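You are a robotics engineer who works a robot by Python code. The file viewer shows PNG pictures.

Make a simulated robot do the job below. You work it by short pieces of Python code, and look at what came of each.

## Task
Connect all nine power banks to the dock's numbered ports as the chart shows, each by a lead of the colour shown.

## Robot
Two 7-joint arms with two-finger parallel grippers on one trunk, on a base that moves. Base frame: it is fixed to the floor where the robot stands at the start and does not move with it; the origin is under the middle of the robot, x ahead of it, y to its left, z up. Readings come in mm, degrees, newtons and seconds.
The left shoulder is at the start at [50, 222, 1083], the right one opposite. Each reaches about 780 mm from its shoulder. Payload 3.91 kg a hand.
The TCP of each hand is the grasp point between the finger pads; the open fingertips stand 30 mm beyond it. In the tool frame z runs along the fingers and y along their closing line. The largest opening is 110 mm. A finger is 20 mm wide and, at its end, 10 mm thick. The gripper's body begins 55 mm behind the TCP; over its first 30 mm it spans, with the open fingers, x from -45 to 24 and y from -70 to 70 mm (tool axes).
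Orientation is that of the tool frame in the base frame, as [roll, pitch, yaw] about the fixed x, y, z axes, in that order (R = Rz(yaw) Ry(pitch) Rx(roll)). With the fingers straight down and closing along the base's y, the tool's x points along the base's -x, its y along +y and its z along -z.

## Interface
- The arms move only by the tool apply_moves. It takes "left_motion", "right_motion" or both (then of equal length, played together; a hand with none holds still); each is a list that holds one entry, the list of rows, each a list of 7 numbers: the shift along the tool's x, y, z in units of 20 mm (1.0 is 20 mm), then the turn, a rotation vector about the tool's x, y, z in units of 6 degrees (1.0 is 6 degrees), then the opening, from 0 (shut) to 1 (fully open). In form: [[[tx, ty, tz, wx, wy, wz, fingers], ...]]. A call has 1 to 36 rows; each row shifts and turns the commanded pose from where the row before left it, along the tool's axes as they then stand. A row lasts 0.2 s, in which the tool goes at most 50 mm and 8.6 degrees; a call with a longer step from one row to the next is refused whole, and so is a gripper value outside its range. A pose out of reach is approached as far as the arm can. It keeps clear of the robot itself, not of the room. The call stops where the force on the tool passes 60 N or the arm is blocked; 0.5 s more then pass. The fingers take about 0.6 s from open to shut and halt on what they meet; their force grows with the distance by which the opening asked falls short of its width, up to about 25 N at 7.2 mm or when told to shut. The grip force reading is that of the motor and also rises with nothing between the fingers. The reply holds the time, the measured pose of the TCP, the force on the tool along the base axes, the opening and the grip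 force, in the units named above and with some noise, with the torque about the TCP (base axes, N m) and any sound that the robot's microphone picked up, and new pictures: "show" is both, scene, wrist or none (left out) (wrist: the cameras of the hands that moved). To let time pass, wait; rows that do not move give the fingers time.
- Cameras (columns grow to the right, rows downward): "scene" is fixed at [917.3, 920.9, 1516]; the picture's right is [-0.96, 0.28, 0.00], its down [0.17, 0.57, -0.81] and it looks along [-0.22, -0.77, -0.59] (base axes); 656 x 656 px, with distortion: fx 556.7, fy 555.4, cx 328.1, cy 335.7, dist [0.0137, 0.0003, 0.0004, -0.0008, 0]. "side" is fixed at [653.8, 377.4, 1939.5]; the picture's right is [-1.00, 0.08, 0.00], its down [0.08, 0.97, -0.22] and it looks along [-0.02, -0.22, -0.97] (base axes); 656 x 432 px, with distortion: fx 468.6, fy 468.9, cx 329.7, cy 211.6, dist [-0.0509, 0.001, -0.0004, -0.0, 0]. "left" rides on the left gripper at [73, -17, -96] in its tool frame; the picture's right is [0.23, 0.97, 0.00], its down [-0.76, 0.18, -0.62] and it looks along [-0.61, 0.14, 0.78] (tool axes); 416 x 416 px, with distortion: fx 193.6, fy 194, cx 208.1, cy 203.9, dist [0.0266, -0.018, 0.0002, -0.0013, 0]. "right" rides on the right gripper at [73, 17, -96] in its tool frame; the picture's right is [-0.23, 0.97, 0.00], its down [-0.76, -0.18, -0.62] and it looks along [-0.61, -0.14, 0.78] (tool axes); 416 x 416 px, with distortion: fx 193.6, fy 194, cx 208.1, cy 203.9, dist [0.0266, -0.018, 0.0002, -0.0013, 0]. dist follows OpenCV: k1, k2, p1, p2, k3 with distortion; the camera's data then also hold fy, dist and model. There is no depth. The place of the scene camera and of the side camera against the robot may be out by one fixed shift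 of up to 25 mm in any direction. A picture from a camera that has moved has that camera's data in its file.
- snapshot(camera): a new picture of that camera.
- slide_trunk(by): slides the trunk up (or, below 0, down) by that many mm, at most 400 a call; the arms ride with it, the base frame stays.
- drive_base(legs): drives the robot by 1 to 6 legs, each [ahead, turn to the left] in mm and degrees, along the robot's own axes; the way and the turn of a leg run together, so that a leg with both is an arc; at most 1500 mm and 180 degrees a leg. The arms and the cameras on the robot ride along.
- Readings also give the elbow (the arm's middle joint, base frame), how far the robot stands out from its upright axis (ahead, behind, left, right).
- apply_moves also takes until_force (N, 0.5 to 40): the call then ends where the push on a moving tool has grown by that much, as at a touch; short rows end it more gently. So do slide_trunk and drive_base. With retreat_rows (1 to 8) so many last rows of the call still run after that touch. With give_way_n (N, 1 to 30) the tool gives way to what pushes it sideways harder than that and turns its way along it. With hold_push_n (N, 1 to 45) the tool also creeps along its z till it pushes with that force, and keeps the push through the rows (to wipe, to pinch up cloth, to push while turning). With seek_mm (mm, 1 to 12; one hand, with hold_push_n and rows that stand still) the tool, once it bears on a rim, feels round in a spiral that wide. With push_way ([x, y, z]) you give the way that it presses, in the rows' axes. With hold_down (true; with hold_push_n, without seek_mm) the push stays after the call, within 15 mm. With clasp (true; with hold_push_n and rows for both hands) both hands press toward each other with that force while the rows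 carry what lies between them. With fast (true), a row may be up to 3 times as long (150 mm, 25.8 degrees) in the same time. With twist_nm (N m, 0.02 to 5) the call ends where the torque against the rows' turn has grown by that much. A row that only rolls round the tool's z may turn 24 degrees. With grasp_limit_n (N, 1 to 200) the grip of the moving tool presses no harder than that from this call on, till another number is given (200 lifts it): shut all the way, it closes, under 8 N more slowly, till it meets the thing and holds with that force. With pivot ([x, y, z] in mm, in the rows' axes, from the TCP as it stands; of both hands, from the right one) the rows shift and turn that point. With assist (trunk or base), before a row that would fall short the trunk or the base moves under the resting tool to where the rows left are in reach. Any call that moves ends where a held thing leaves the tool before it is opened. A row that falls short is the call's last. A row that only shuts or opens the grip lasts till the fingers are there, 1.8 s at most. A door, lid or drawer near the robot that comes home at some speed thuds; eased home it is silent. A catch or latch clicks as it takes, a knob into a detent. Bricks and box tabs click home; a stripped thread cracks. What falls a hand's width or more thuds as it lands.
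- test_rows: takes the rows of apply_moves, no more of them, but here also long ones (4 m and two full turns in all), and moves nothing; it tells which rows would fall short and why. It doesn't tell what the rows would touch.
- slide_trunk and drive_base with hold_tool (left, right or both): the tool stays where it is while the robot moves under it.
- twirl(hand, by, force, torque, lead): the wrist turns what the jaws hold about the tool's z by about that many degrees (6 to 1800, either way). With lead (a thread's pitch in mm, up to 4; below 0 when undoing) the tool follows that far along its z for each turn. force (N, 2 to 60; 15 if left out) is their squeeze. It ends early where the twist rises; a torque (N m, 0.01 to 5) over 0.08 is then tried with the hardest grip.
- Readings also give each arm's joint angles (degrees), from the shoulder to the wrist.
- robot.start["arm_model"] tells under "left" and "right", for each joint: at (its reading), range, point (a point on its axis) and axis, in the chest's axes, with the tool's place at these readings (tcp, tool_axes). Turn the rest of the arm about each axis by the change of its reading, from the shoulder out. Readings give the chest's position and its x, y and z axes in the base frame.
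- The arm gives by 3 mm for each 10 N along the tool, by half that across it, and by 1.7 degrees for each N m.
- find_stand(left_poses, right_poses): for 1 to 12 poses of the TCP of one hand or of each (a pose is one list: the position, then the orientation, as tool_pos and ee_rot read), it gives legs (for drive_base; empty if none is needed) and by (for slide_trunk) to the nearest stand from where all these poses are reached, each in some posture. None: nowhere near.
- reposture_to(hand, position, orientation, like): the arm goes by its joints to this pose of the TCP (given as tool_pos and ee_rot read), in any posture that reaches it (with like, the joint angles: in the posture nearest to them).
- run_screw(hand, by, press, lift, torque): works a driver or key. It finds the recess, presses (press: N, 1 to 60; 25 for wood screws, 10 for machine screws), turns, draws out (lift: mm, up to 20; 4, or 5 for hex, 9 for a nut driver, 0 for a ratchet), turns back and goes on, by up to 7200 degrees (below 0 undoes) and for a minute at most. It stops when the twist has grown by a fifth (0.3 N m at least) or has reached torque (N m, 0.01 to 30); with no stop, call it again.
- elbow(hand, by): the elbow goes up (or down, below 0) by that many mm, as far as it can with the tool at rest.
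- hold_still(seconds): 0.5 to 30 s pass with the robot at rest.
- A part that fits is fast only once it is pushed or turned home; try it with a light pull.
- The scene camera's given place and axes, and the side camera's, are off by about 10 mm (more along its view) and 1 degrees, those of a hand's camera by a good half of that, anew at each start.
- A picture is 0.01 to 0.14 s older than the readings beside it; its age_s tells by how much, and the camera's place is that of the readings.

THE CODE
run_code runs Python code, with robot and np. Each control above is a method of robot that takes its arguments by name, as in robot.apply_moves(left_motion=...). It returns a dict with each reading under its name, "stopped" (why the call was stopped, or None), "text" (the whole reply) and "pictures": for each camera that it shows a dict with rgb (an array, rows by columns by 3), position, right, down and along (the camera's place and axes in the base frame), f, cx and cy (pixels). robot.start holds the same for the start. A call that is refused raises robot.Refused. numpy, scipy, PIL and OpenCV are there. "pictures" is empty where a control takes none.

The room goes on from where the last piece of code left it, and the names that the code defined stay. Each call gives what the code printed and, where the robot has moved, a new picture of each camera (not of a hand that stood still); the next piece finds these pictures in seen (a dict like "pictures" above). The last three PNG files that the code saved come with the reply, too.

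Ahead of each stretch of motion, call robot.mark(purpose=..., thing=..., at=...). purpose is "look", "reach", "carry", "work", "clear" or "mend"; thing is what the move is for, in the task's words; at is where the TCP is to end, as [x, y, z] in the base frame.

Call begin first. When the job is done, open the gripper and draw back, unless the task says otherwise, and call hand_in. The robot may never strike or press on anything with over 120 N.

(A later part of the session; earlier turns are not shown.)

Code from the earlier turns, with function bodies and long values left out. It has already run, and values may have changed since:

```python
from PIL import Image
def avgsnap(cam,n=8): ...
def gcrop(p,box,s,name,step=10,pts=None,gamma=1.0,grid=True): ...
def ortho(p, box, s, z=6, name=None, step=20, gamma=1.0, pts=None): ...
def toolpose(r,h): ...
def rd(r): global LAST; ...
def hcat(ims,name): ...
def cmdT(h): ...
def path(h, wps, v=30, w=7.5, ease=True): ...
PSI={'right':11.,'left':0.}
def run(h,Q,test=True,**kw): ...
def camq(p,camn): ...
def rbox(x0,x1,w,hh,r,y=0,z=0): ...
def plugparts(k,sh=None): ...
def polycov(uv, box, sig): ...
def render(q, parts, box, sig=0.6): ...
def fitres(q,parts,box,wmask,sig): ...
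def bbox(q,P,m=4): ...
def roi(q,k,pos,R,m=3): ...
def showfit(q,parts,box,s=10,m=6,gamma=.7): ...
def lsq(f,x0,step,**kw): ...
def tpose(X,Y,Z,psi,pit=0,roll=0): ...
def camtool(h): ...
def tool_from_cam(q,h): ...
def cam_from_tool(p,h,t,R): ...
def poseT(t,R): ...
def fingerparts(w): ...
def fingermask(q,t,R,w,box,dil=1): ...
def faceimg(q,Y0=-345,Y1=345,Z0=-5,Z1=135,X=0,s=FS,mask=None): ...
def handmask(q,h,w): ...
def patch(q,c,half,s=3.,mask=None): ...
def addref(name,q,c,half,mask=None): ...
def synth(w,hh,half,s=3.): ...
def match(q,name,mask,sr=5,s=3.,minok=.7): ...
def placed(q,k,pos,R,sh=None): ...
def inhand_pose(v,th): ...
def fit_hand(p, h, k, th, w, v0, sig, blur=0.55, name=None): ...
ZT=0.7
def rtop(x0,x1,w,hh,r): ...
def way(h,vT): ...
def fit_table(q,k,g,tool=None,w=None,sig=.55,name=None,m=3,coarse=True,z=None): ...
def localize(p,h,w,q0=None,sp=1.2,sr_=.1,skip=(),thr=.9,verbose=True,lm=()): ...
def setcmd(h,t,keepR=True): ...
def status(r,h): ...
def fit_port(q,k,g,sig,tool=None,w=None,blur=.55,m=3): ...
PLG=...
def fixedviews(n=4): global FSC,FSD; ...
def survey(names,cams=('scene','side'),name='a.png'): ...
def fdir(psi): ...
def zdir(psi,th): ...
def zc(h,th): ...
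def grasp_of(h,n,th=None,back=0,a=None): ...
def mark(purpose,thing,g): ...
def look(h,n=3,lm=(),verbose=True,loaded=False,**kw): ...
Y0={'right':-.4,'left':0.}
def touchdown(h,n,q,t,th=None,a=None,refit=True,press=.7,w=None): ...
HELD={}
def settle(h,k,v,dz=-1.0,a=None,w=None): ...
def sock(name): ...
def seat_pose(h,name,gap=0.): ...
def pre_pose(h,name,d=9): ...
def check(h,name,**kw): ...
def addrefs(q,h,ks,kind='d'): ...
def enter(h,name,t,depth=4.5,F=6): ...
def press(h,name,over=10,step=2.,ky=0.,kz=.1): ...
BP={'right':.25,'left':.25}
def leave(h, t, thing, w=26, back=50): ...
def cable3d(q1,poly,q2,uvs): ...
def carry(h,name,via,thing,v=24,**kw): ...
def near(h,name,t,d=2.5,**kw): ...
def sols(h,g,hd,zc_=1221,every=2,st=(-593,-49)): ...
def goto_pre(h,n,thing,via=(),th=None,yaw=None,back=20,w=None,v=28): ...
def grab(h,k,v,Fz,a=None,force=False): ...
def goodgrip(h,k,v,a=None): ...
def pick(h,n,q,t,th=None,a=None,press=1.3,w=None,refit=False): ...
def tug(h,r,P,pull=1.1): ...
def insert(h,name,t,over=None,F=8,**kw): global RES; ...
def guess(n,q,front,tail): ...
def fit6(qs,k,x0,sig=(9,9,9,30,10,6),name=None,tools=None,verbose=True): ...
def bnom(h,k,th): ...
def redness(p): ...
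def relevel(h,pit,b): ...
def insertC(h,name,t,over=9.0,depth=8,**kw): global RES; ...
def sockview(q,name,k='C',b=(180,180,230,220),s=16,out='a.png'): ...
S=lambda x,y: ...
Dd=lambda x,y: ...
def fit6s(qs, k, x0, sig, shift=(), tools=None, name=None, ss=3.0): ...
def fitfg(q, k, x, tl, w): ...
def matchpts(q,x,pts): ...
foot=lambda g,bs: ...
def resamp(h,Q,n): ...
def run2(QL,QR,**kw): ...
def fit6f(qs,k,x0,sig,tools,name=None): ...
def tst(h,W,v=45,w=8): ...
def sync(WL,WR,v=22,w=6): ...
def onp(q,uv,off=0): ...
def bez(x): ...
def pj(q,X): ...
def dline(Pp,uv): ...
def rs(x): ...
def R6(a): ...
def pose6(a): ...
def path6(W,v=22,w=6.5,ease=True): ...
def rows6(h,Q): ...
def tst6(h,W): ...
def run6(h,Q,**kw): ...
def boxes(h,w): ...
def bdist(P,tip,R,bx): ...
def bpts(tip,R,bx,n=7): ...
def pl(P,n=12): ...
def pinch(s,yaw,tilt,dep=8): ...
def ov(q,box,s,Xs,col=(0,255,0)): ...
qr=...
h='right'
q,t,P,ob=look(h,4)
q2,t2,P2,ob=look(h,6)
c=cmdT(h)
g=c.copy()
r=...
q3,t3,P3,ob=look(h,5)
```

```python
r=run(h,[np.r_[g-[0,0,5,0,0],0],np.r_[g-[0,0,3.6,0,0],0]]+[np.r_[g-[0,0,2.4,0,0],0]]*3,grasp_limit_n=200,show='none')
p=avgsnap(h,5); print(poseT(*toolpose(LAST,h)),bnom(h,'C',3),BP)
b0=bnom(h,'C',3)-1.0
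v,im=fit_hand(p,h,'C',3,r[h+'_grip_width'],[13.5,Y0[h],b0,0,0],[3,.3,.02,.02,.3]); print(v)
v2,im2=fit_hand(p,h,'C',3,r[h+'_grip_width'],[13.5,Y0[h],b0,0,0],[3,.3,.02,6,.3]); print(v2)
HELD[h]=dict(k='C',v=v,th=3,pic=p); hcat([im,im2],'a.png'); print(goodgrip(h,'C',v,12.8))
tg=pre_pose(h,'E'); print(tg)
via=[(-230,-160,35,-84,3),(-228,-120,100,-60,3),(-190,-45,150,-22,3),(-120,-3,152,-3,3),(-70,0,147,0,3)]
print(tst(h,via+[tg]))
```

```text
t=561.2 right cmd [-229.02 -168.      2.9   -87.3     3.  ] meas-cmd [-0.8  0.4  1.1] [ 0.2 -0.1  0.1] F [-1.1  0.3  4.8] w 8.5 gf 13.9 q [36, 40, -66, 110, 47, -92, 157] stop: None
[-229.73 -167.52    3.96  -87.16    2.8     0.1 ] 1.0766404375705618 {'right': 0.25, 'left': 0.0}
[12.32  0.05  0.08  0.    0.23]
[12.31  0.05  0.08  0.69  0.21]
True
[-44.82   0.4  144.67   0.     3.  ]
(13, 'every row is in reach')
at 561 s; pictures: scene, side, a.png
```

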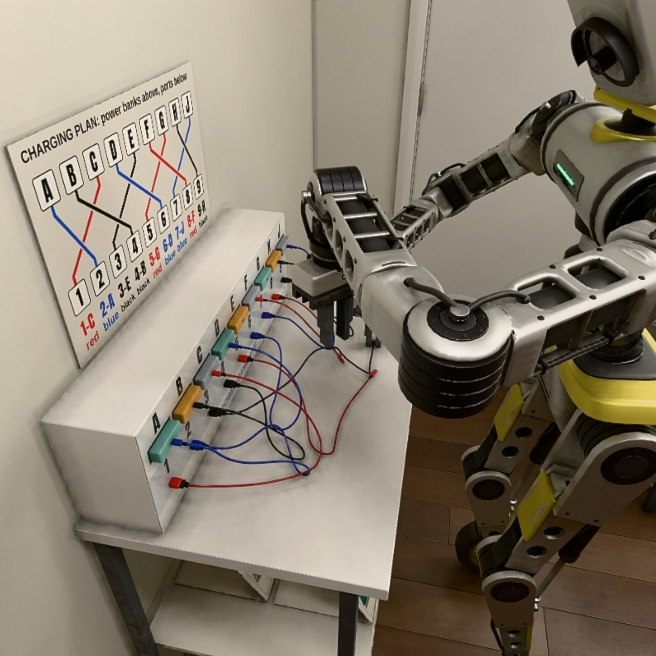

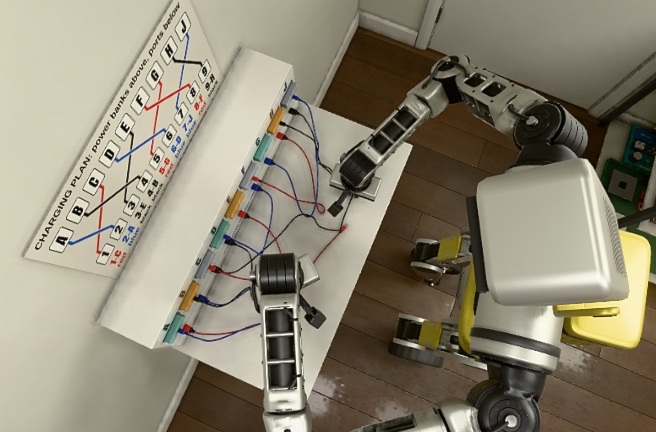

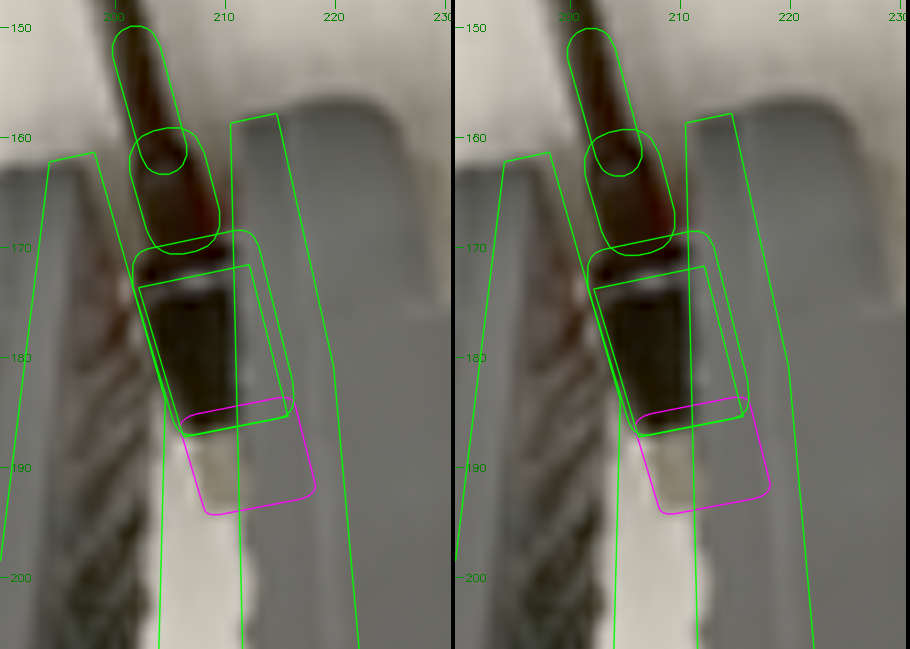

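```python
c=cmdT(h); c[3]=PSI[h]
r=run(h,[np.r_[c,4.0],np.r_[c,0],np.r_[c,0]],grasp_limit_n=200,show='none')
print(guess('R2C',qr,np.array((264,65.5)),np.array((287,50.5))))
x1,rms,im=fit_table(qr,'C',PLG['R2C'],coarse=False); print(x1,rms); Image.fromarray(im).save('a.png'); PLG['R2C']=x1
for yw in (-103,-97,-92,-87):
    print(yw,tst(h,[(-228,-120,100,-60,3),(-120,-3,152,-3,3),(-40,0,145,0,3),(-60,0,200,0,3),(-200,-40,170,-50,7),(-238,-65,60,yw,7),(-238,-67,3,yw,7)]))
```

```text
t=562.4 right cmd [-229.02 -168.      2.9   -87.3     3.  ] meas-cmd [-0.8  0.2  1.2] [ 0.1 -0.2  0. ] F [-0.  -0.  -0.1] w 8.4 gf 17.7 q [36, 40, -66, 110, 47, -92, 157] stop: None
[-243.07  -81.46 -110.84]
[-242.7   -82.34 -109.3 ] 22.547766501738046
-103 (29, 'right hand would fall short: row 26, 27 (row 26: joint 6, 7 at its end (1 is at the shoulder); short by 7.0 mm and 4.0 degrees; another posture of the arm reaches the last pose; with assist the robot looks for a place from which the rows are in reach)')
-97 (28, 'right hand would fall short: row 26 (row 26: joint 6, 7 at its end (1 is at the shoulder); short by 5.0 mm and 2.0 degrees; another posture of the arm reaches the last pose; with assist the robot looks for a place from which the rows are in reach)')
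-92 (28, 'every row is in reach')
-87 (27, 'every row is in reach')
at 562 s; pictures: scene, side, a.png
```

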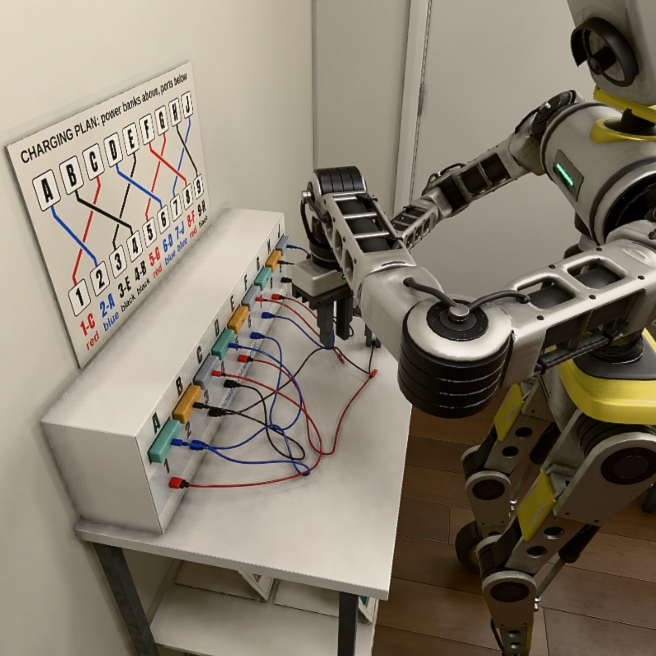

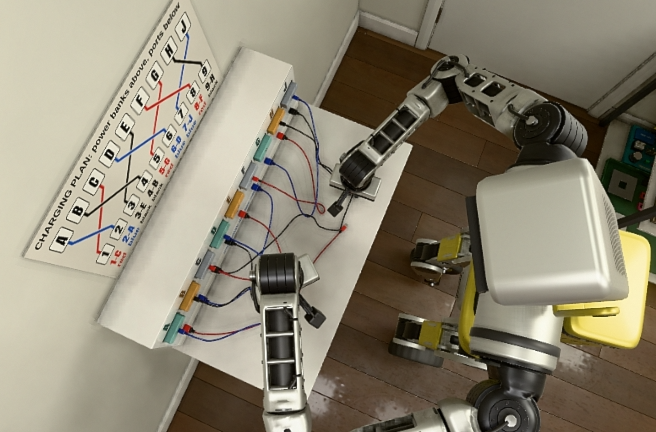

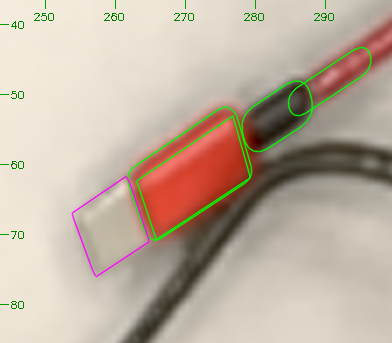

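```python
r=rd(robot.hold_still(seconds=0.5)); status(r,h)
p=avgsnap(h,5)
v,im=fit_hand(p,h,'C',3,r[h+'_grip_width'],[13.,Y0[h],b0,0,0],[3,.3,.02,.02,.3]); print(v)
v2,im2=fit_hand(p,h,'C',3,r[h+'_grip_width'],[13.,Y0[h],b0,0,0],[3,.3,.02,6,.3]); print(v2)
bx=(185,148,230,200); hcat([gcrop(HELD[h]['pic'],bx,12,None,gamma=.5),gcrop(p,bx,12,None,gamma=.5),im2],'a.png')
```

```text
t=562.9 right cmd [-229.02 -168.      2.9   -87.3     3.  ] meas-cmd [-0.8  0.2  1.2] [ 0.1 -0.2  0. ] F [-0.2  0.3  0.1] w 8.4 gf 18.3 q [36, 40, -66, 110, 47, -92, 157] stop: None
[12.34  0.06  0.08  0.    0.3 ]
[12.38  0.08  0.08  2.84  0.14]
at 563 s; pictures: scene, side, a.png
```

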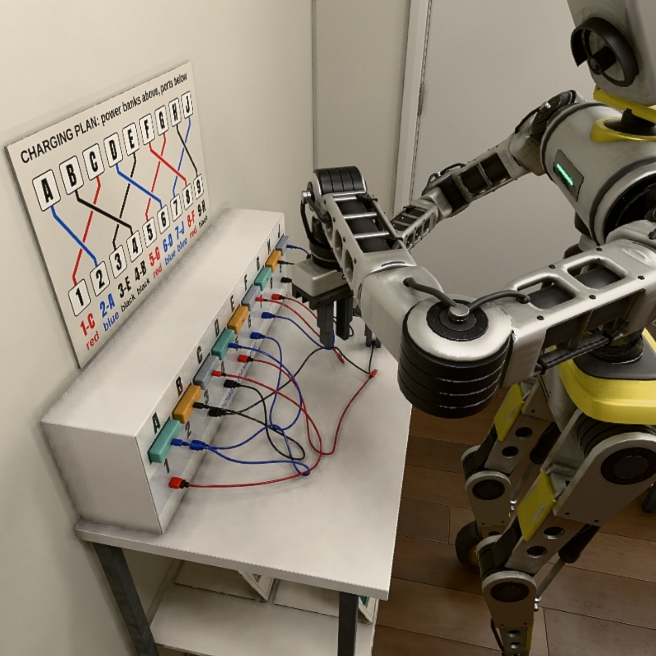

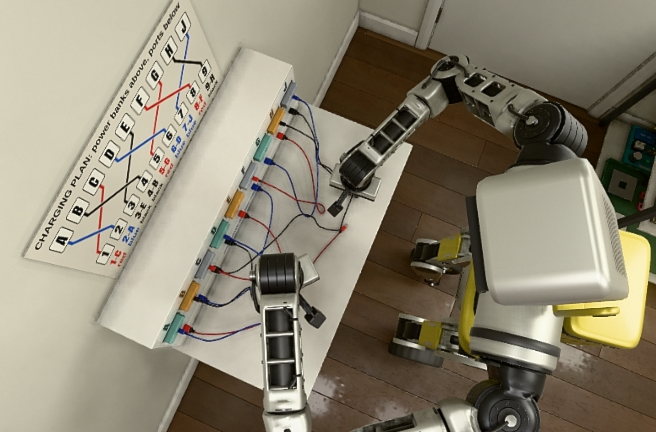

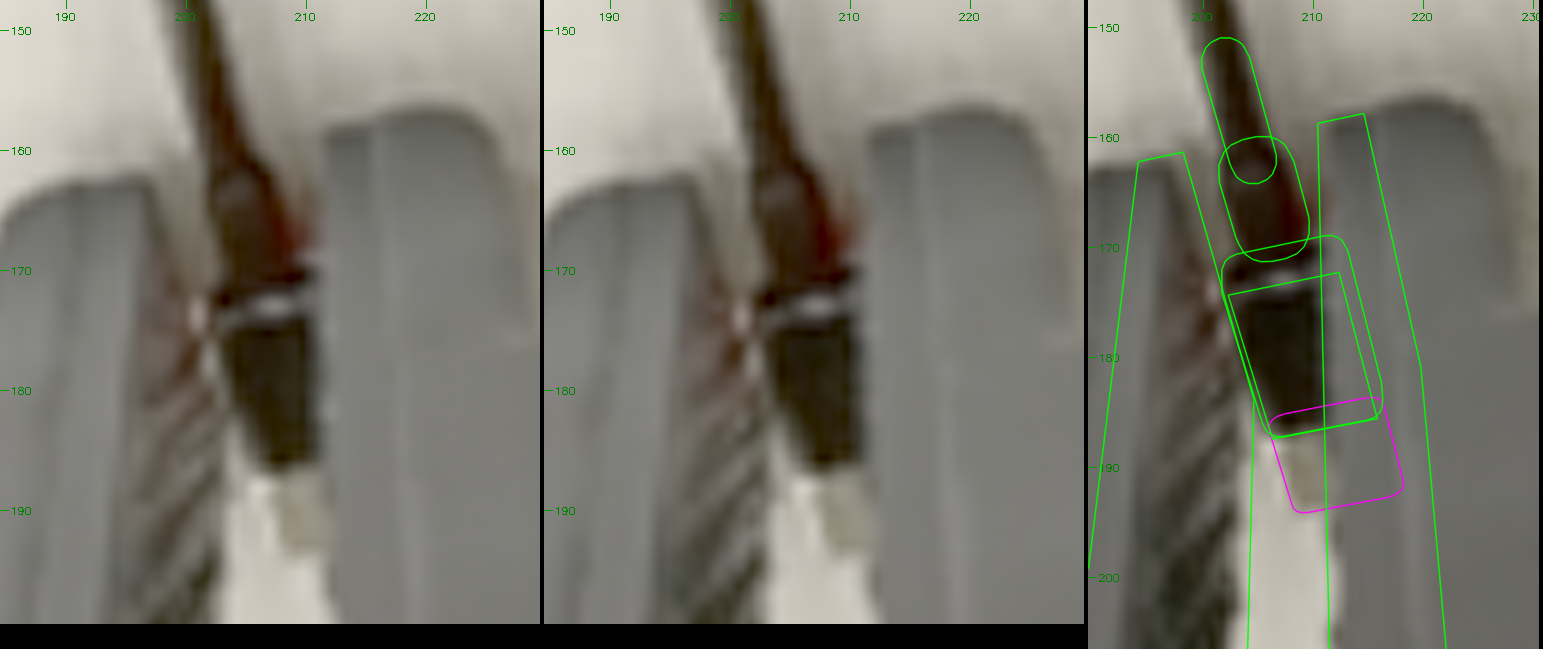

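```python
r=run(h,[np.r_[c,0]]*6,grasp_limit_n=200,show='none')
print(r['text'])
```

```text
t=564.2 right cmd [-229.02 -168.      2.9   -87.3     3.  ] meas-cmd [-0.8  0.1  1.2] [ 0.1 -0.2  0. ] F [ 0.1  0.1 -0.1] w 8.4 gf 18.1 q [36, 40, -66, 110, 47, -92, 157] stop: None
time: 564.2
left_tool_pos: [713.6, 314.5, 1044.2]
left_ee_rot: [179.9, 0.0, 113.1]
left_force: [-0.2, -0.7, 0.3]
left_mean force: [-0.29, -0.06, -0.15]
left_wrist_torque: [-0.03, -0.02, 0.02]
left_grip_width: 18.9
left_grip_force: 0.1
left_joint angles: [83.0, 34.9, -80.2, 106.8, 86.2, -97.3, 23.5]
left_elbow: [696.0, 600.9, 1200.0]
right_tool_pos: [557.8, 78.7, 832.0]
right_ee_rot: [179.8, 2.9, 65.4]
right_force: [0.1, -0.2, -0.7]
right_mean force: [0.14, 0.03, -0.14]
right_wrist_torque: [-0.01, 0.01, 0.02]
right_grip_width: 8.4
right_grip_force: 18.1
right_joint angles: [36.2, 39.8, -66.3, 110.1, 47.1, -92.1, 156.9]
right_elbow: [336.9, -94.4, 1037.9]
right joints allow a turn about the tool's z of: [60.0, -350.0]
trunk travel left (down, up): [-469.0, 14.0]
robot x, y, heading: [282.2, 345.6, -19.4]
stands out: [473.0, 293.0, 438.0, 467.0]
chest position: [284.6, 347.3, 1226.7]
chest axes: [[0.9436, -0.3312, 0.0], [0.3312, 0.9436, 0.0], [0.0, 0.0, 1.0]]
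stops so far: 2
at 564 s; pictures: scene, side
```

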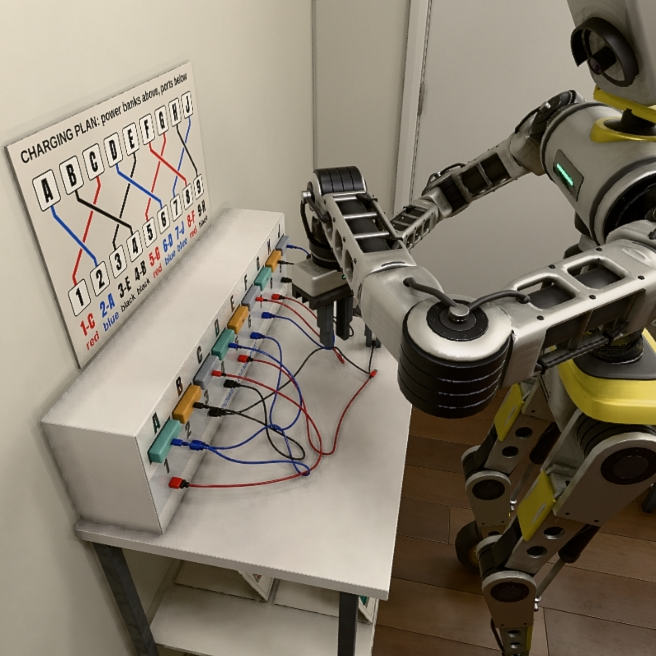

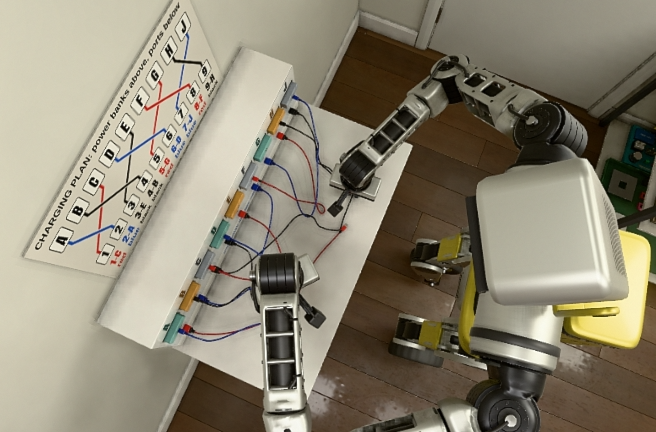

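```python
HELD[h]=dict(k='C',v=v,th=3,pic=p); tg=pre_pose(h,'E')
via=[(-227,-160,35,-85,3),(-207,-118,118,-63,3),(-162,-52,160,-30,3),(-106,-8,155,-6,3),(-68,0,147,0,3)]
mark('carry','small plug of the black lead of port 3 to bank E',tg)
QR=path(h,[np.r_[a,0] for a in via]+[np.r_[tg,0]],v=24); QR=np.vstack([QR,QR[-1],QR[-1]])
QL=path('left',[(-245,255,240,-30,0,19)],v=22); QL=np.vstack([QL]+[QL[-1]]*(len(QR)-len(QL)))
print(len(QR),len(QL))
r=run2(QL,QR,show='none')
if r:
    q,t,P,ob=check(h,'E'); fixedviews(2); gcrop(FSC,(190,260,420,460),5,'b.png',gamma=.7)
```

```text
19 19
t=568.1 left cmd [-245.  255.  240.  -30.    0.] meas-cmd [-1.1 -0.8  0.5] [0.1 0.2 0. ] F [0.  0.3 0. ] w 18.9 gf 0.1 q [83, 62, -75, 116, 91, -99, 16] stop: None
t=568.1 right cmd [-44.84   0.4  144.67  -0.     3.  ] meas-cmd [-0.9  0.5 -1.3] [ 0.2 -0.2 -0.2] F [ 0.2 -0.  -0.1] w 8.4 gf 17.7 q [76, 5, -78, 57, 70, -90, 58] stop: None
 loc d3(0.98 -0.0 0.0) d4(0.97 0.0 -0.0) d8(0.95 0.1 -0.3) t5(0.95 0.0 -0.2) b7(0.98 0.1 0.1) d6(0.94 -0.2 -0.0) d7(0.95 -0.3 0.0) | shift [ 1.55 -0.01 -0.47] [ 0.04  0.01 -0.02]
  tool [-44.14   0.74 143.16  -0.2    3.2    0.15] cmd [-44.84   0.4  144.67  -0.     3.  ]
  held was [12.34  0.06  0.08  0.    0.3 ] now [12.29 -0.48  0.08  0.   -1.12] [12.23 -0.41  0.2   2.19 -1.32]
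  off [ 0.71  0.34 -1.52 -0.2   0.2 ]
at 568 s; pictures: scene, right, left, side, a.png, b.png
```

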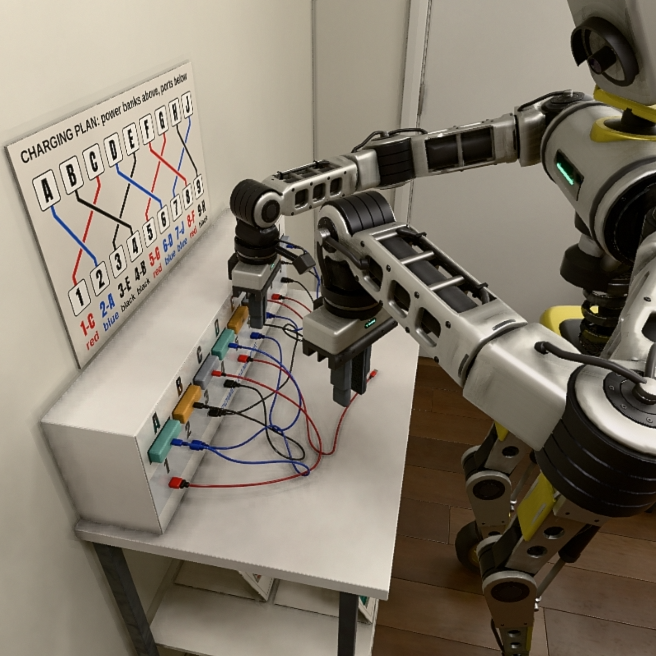

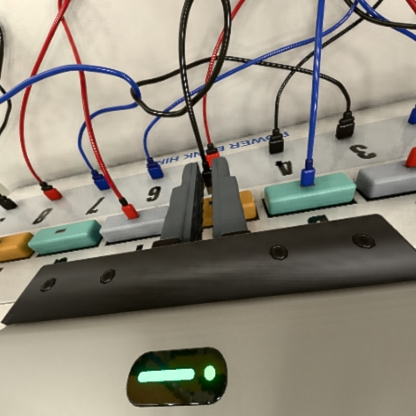

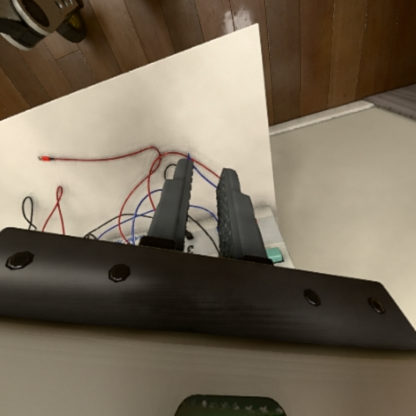

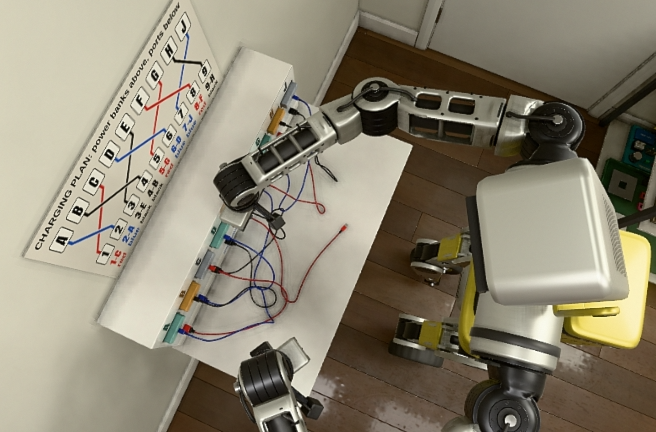

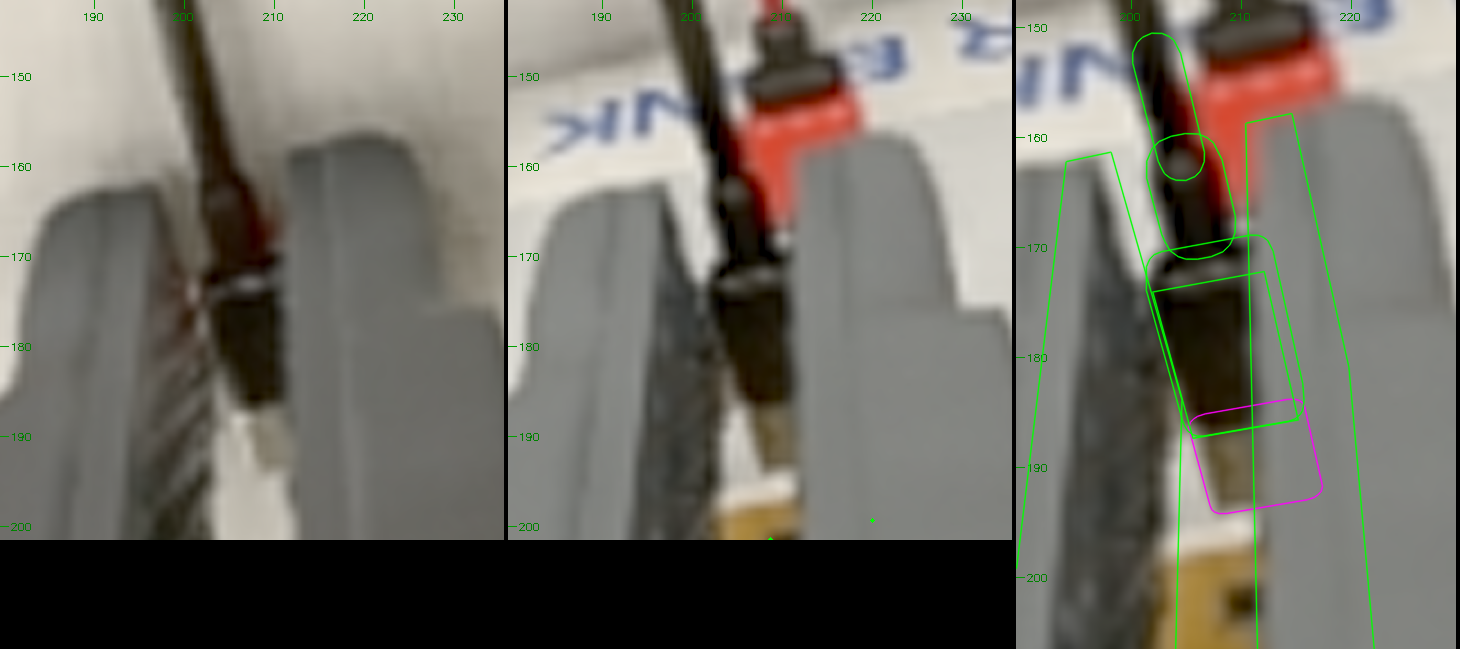

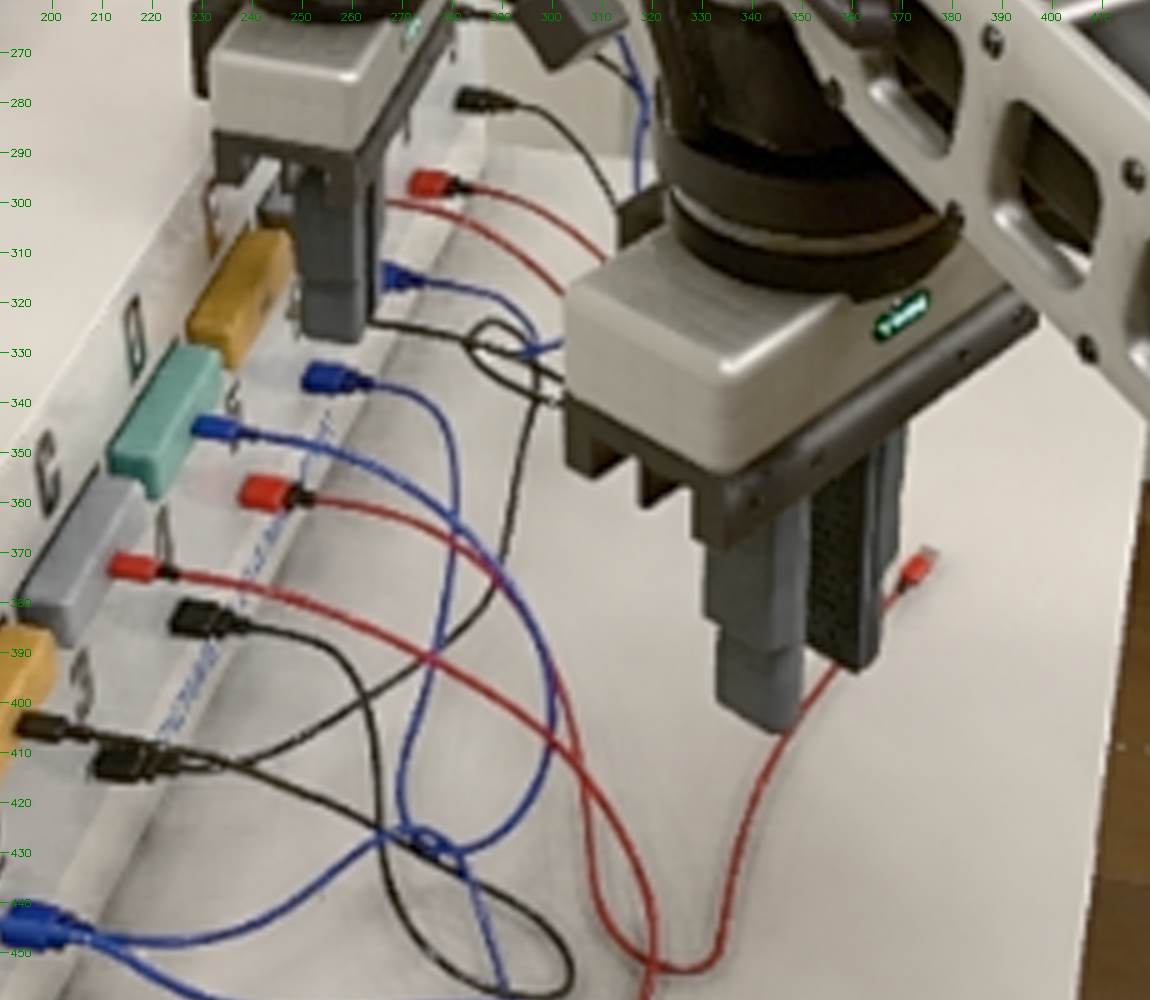

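```python
ok=insertC(h,'E',t); print(ok); q,t,P,r=RES
```

```text
t=569.0 right cmd [-38.34   0.4  144.67   0.2    2.8 ] meas-cmd [-1.4 -1.2  0.9] [ 0.2 -0.4  0. ] F [ 0.2 -0.1 -0.1] w 8.4 gf 17.5 q [76, 5, -77, 55, 70, -90, 56] stop: None
 loc d3(0.97 -0.0 0.0) d4(0.97 0.0 -0.0) d8(0.95 0.1 -0.3) t5(0.93 0.1 -0.2) b7(0.98 0.0 0.1) d6(0.94 -0.1 -0.1) d7(0.94 -0.3 0.0) | shift [ 1.78 -0.03 -0.04] [ 0.03 -0.   -0.02]
  tool [-38.39  -0.9  146.13   0.3    3.2    0.17] cmd [-38.34   0.4  144.67   0.2    2.8 ]
  off [-0.05 -1.3   1.46  0.3   0.2 ]
t=571.1 right cmd [-27.84   0.4  144.67   0.2    2.8 ] meas-cmd [-7.7  1.4  1. ] [-0.   0.4  0.2] F [-11.9  -2.8   3.4] w 8.4 gf 17.8 q [77, 2, -77, 50, 70, -90, 53] stop: None
  depth 2.8 tool [-33.04   0.85 146.01   0.42   2.43  -0.04]
t=572.5 right cmd [-19.34   0.4  144.67   0.2    2.8 ] meas-cmd [-9.3  0.4  0.8] [-0.1  1.4  0.3] F [-21.5  -4.7   4.3] w 8.5 gf 18.0 q [78, 0, -77, 45, 71, -90, 50] stop: None
  > heard: snap
  gap 0.23 tool [-28.58   0.56 145.97   0.54   1.32  -0.16]
t=574.0 right cmd [-31.49   0.4  144.34   0.2    2.8 ] meas-cmd [0.1 1.1 1.6] [ 0.1 -0.5  0.1] F [ 2.7 -0.8  1.8] w 8.4 gf 18.0 q [77, 3, -77, 51, 69, -89, 54] stop: None
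  moved under pull -0.16 [-28.74   0.76 145.34   0.35   3.3    0.13]
True
at 574 s; pictures: scene, right, side, a.png
```

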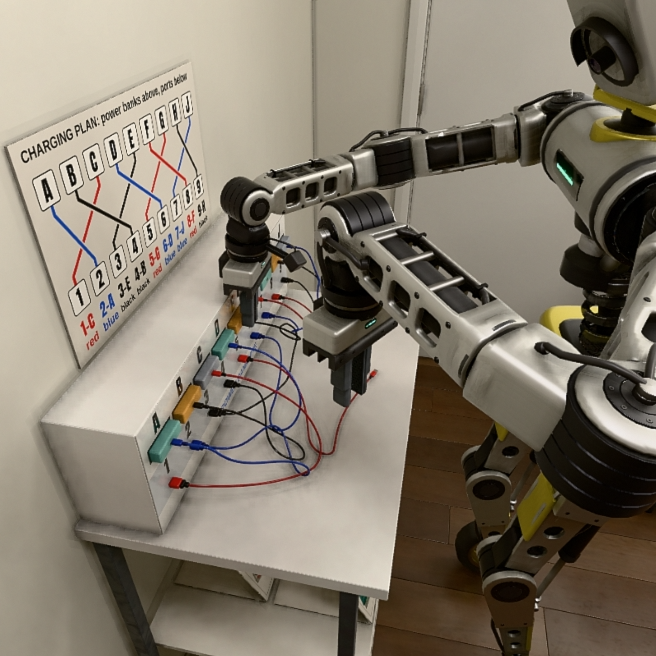

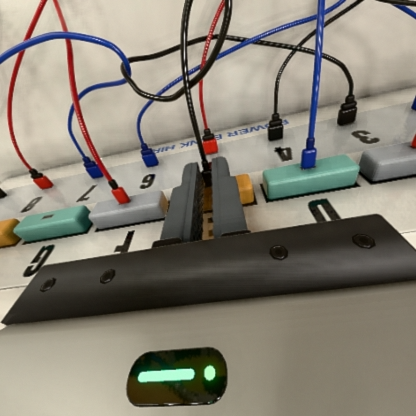

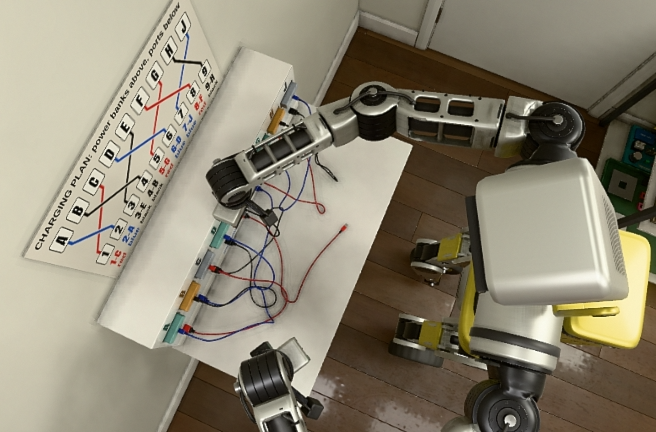

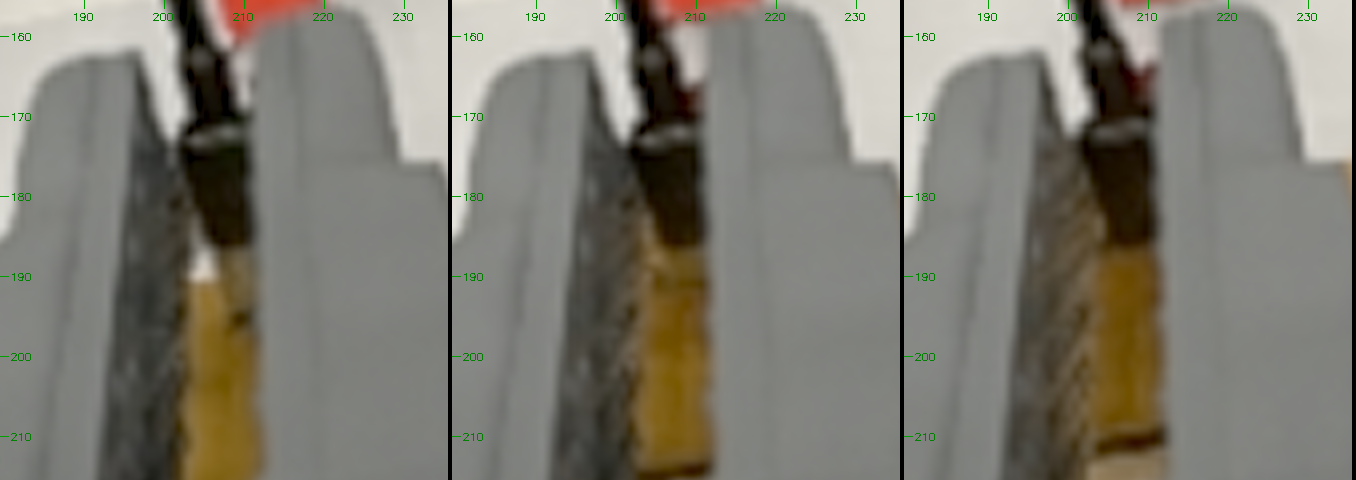

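```python
fixedviews(6); ql,tl_,Pl,ob=look('left',4,verbose=False)
x=fit6f([FSC,FSD],'C',[-242.7,-82.3,ZT+2.4,-107,0,0],[5,5,1,8,4,20],[None,None],'a.png')
x=fit6f([qr],'C',[-242.7,-82.3,ZT+2.4,-107,0,0],[5,5,.5,8,4,20],[None],'c.png')
ortho(FSD,(-320,0,-250,250),2.2,z=4,name='b.png',step=50,gamma=.7)
for yw,th in((-108,7),(-108,3),(-103,7)):
  for mid in ([(-215,-50,170,-45,5),(-238,-66,80,-85,th)],[(-225,-55,150,-35,3),(-240,-68,70,-75,th),(-238,-66,30,yw+8,th)]):
    print(yw,th,tst(h,[(-34,0,190,0,3),(-110,-15,200,-10,3)]+mid+[(-238,-66,22,yw,th),(-238,-69,3,yw,th)]))
```

```text
C [-241.4  -80.8    3.1 -108.7    1.9   19.1] lift 0.2 sd [0.09 0.21 0.23 0.3  0.79 3.49] cost 100
C [-242.3  -82.3    2.1 -110.     6.    25.5] lift -0.8 sd [0.22 0.04 0.6  0.29 1.11 1.08] cost 1034
-108 7 (16, 'every row is in reach')
-108 7 (16, 'every row is in reach')
-108 3 (16, 'every row is in reach')
-108 3 (16, 'every row is in reach')
-103 7 (15, 'every row is in reach')
-103 7 (16, 'every row is in reach')
at 574 s; pictures: scene, side, a.png, c.png, b.png
```

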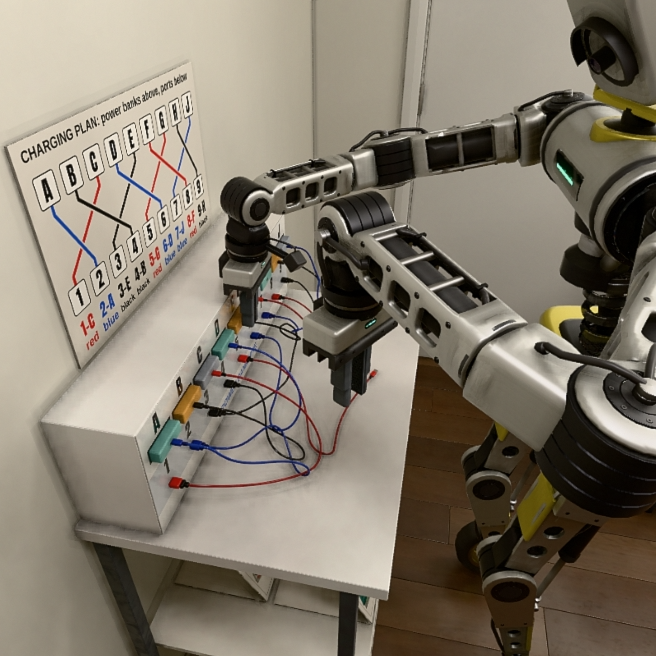

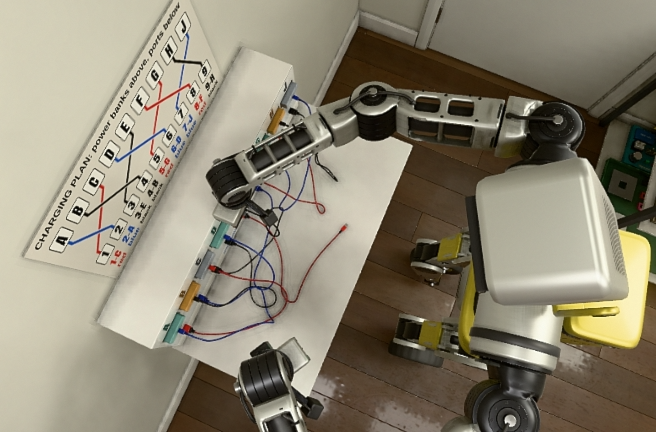

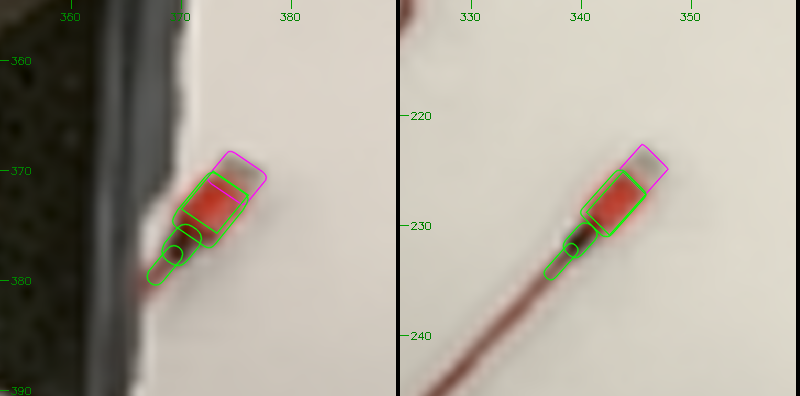

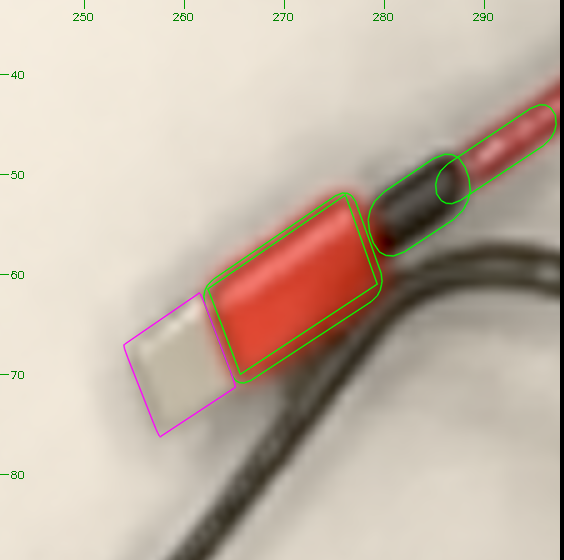

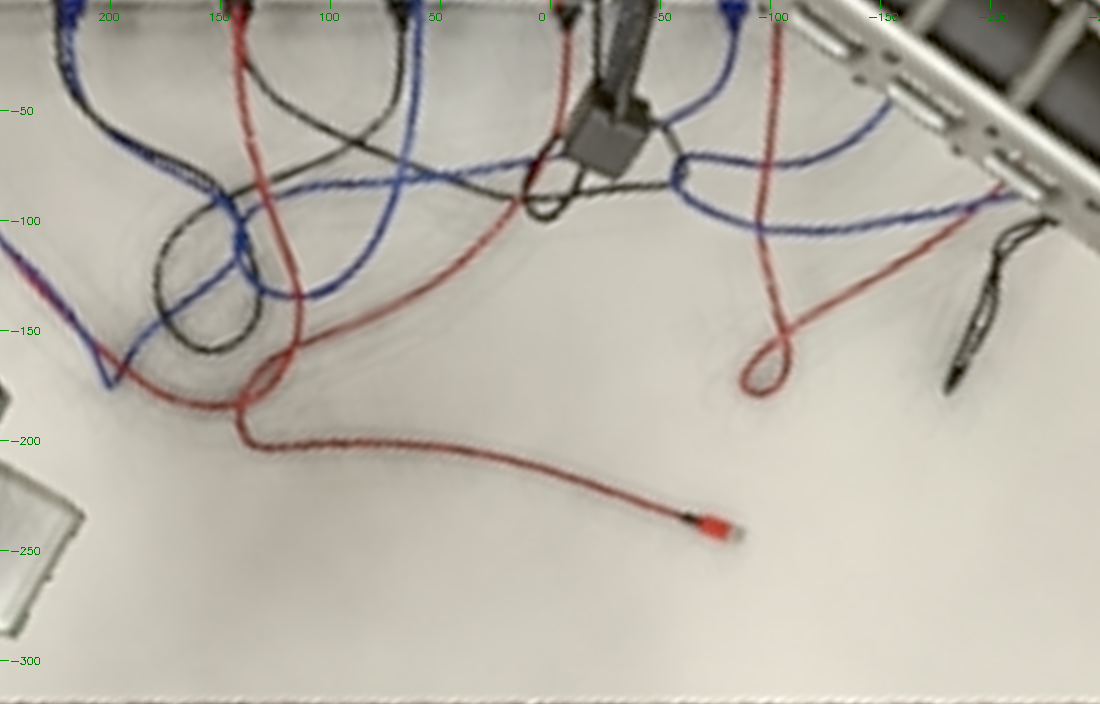

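```python
h='right'; n='R2C'; PLG[n]=np.array([-241.8,-81.3,-108.5])
w0=leave(h,t,'small black plug in bank E',w=19,back=42)
g=grasp_of(h,n,3,back=20,a=12.8); mark('reach','small plug of the red lead of port 5',g)
Q=path(h,[w0,(-105,-15,198,-10,3,19),(-212,-50,165,-48,3,19),(-237,-66,80,-90,3,19),np.r_[g,19]],v=28)
r=run(h,np.vstack([Q,Q[-1]]),show='none')
if r:
    q,t,P,ob=look(h,5); fixedviews(3)
    x=fit6f([q],'C',[*PLG[n][:2],ZT+3.5,PLG[n][2],0,10],[5,5,.4,8,3,25],[(t,LAST[h+'_grip_width'])],'a.png')
    gcrop(q,(165,110,245,190),10,'c.png',gamma=.8)
```

```text
t=575.1 right cmd [-31.49   0.4  144.34   0.2    2.8 ] meas-cmd [-0.1  1.1  1.5] [ 0.2 -0.6  0. ] F [0.2 0.1 0. ] w 18.8 gf 0.0 q [77, 3, -77, 51, 69, -89, 54] stop: None
t=579.5 right cmd [-237.41  -68.17   21.8  -108.5     3.  ] meas-cmd [-0.3  1.6 -0.7] [ 0.1 -0.3  0.1] F [-0.4 -0.2  0. ] w 18.8 gf 0.0 q [27, 14, -52, 102, 30, -110, 172] stop: None
no features
  tool [-237.91  -66.66   20.83 -108.35    2.84    0.17] cmd [-237.41  -68.17   21.8  -108.5     3.  ]
C [-243.5  -79.1    4.  -111.2    7.6    6.2] lift 1.1 sd [0.15 0.25 0.42 0.38 0.66 2.38] cost 433
at 580 s; pictures: scene, right, side, a.png, c.png
```

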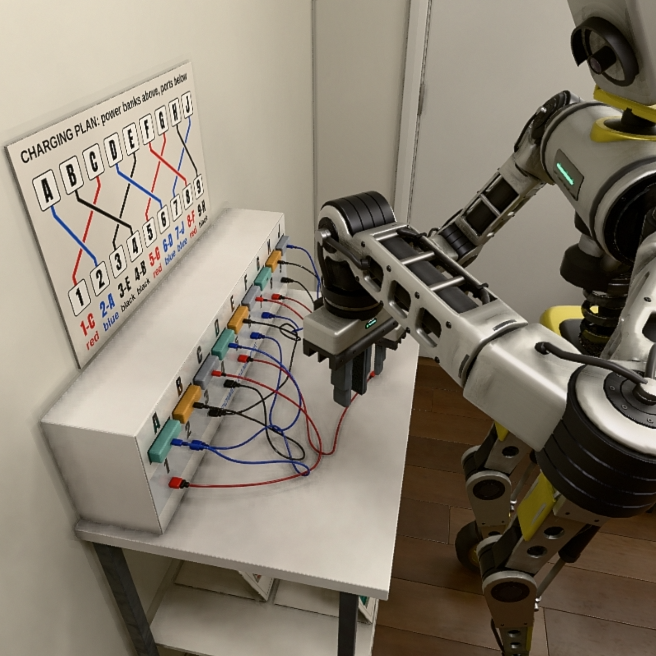

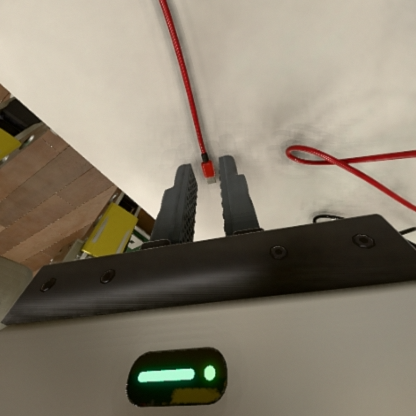

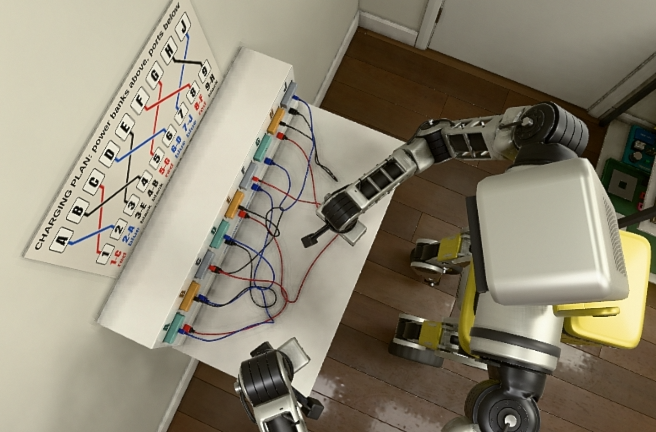

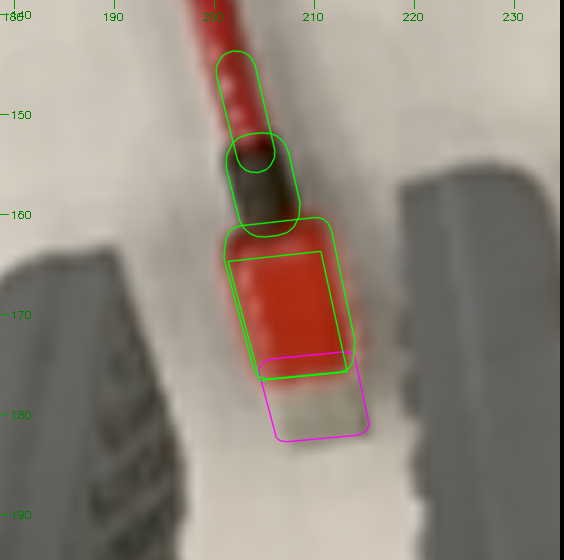

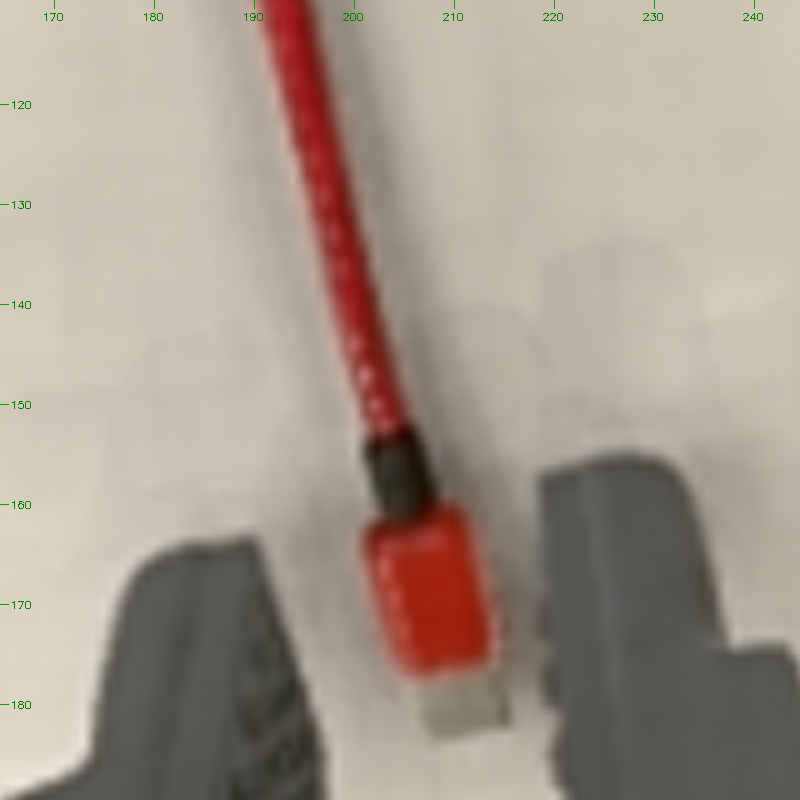

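```python
x1,rms,im=fit_table(q,'C',[-243.3,-80.5,-109.5],t,LAST[h+'_grip_width'],coarse=False); print(x1,rms); Image.fromarray(im).save('a.png')
PLG[n]=np.r_[x1[:2],-109.0]; LIFT=0
ok=pick(h,n,q,t,th=3,a=12.8,press=0.9); print(ok)
```

```text
[-243.82  -80.2  -108.95] 14.966217895680268
t=581.0 right cmd [-239.27  -68.23    0.92 -109.      3.  ] meas-cmd [ 0.9 -0.4  2.4] [ 0.2 -0.2  0.1] F [-0.8 -0.6  4.6] w 18.8 gf 0.3 q [25, 14, -52, 100, 29, -106, 172] stop: None
  in hand [12.17  1.69  1.08  0.   20.13] Fz 4.65
t=581.9 right cmd [-239.27  -68.23    1.98 -109.      3.  ] meas-cmd [ 0.9 -0.4  1.3] [ 0.2 -0.1 -0.1] F [ 0.  -0.3  1.3] w 8.4 gf 24.8 q [25, 14, -52, 100, 29, -107, 172] stop: None
  held [12.6  -0.31  1.08  0.    0.12]
True
at 582 s; pictures: scene, right, side, a.png, b.png
```

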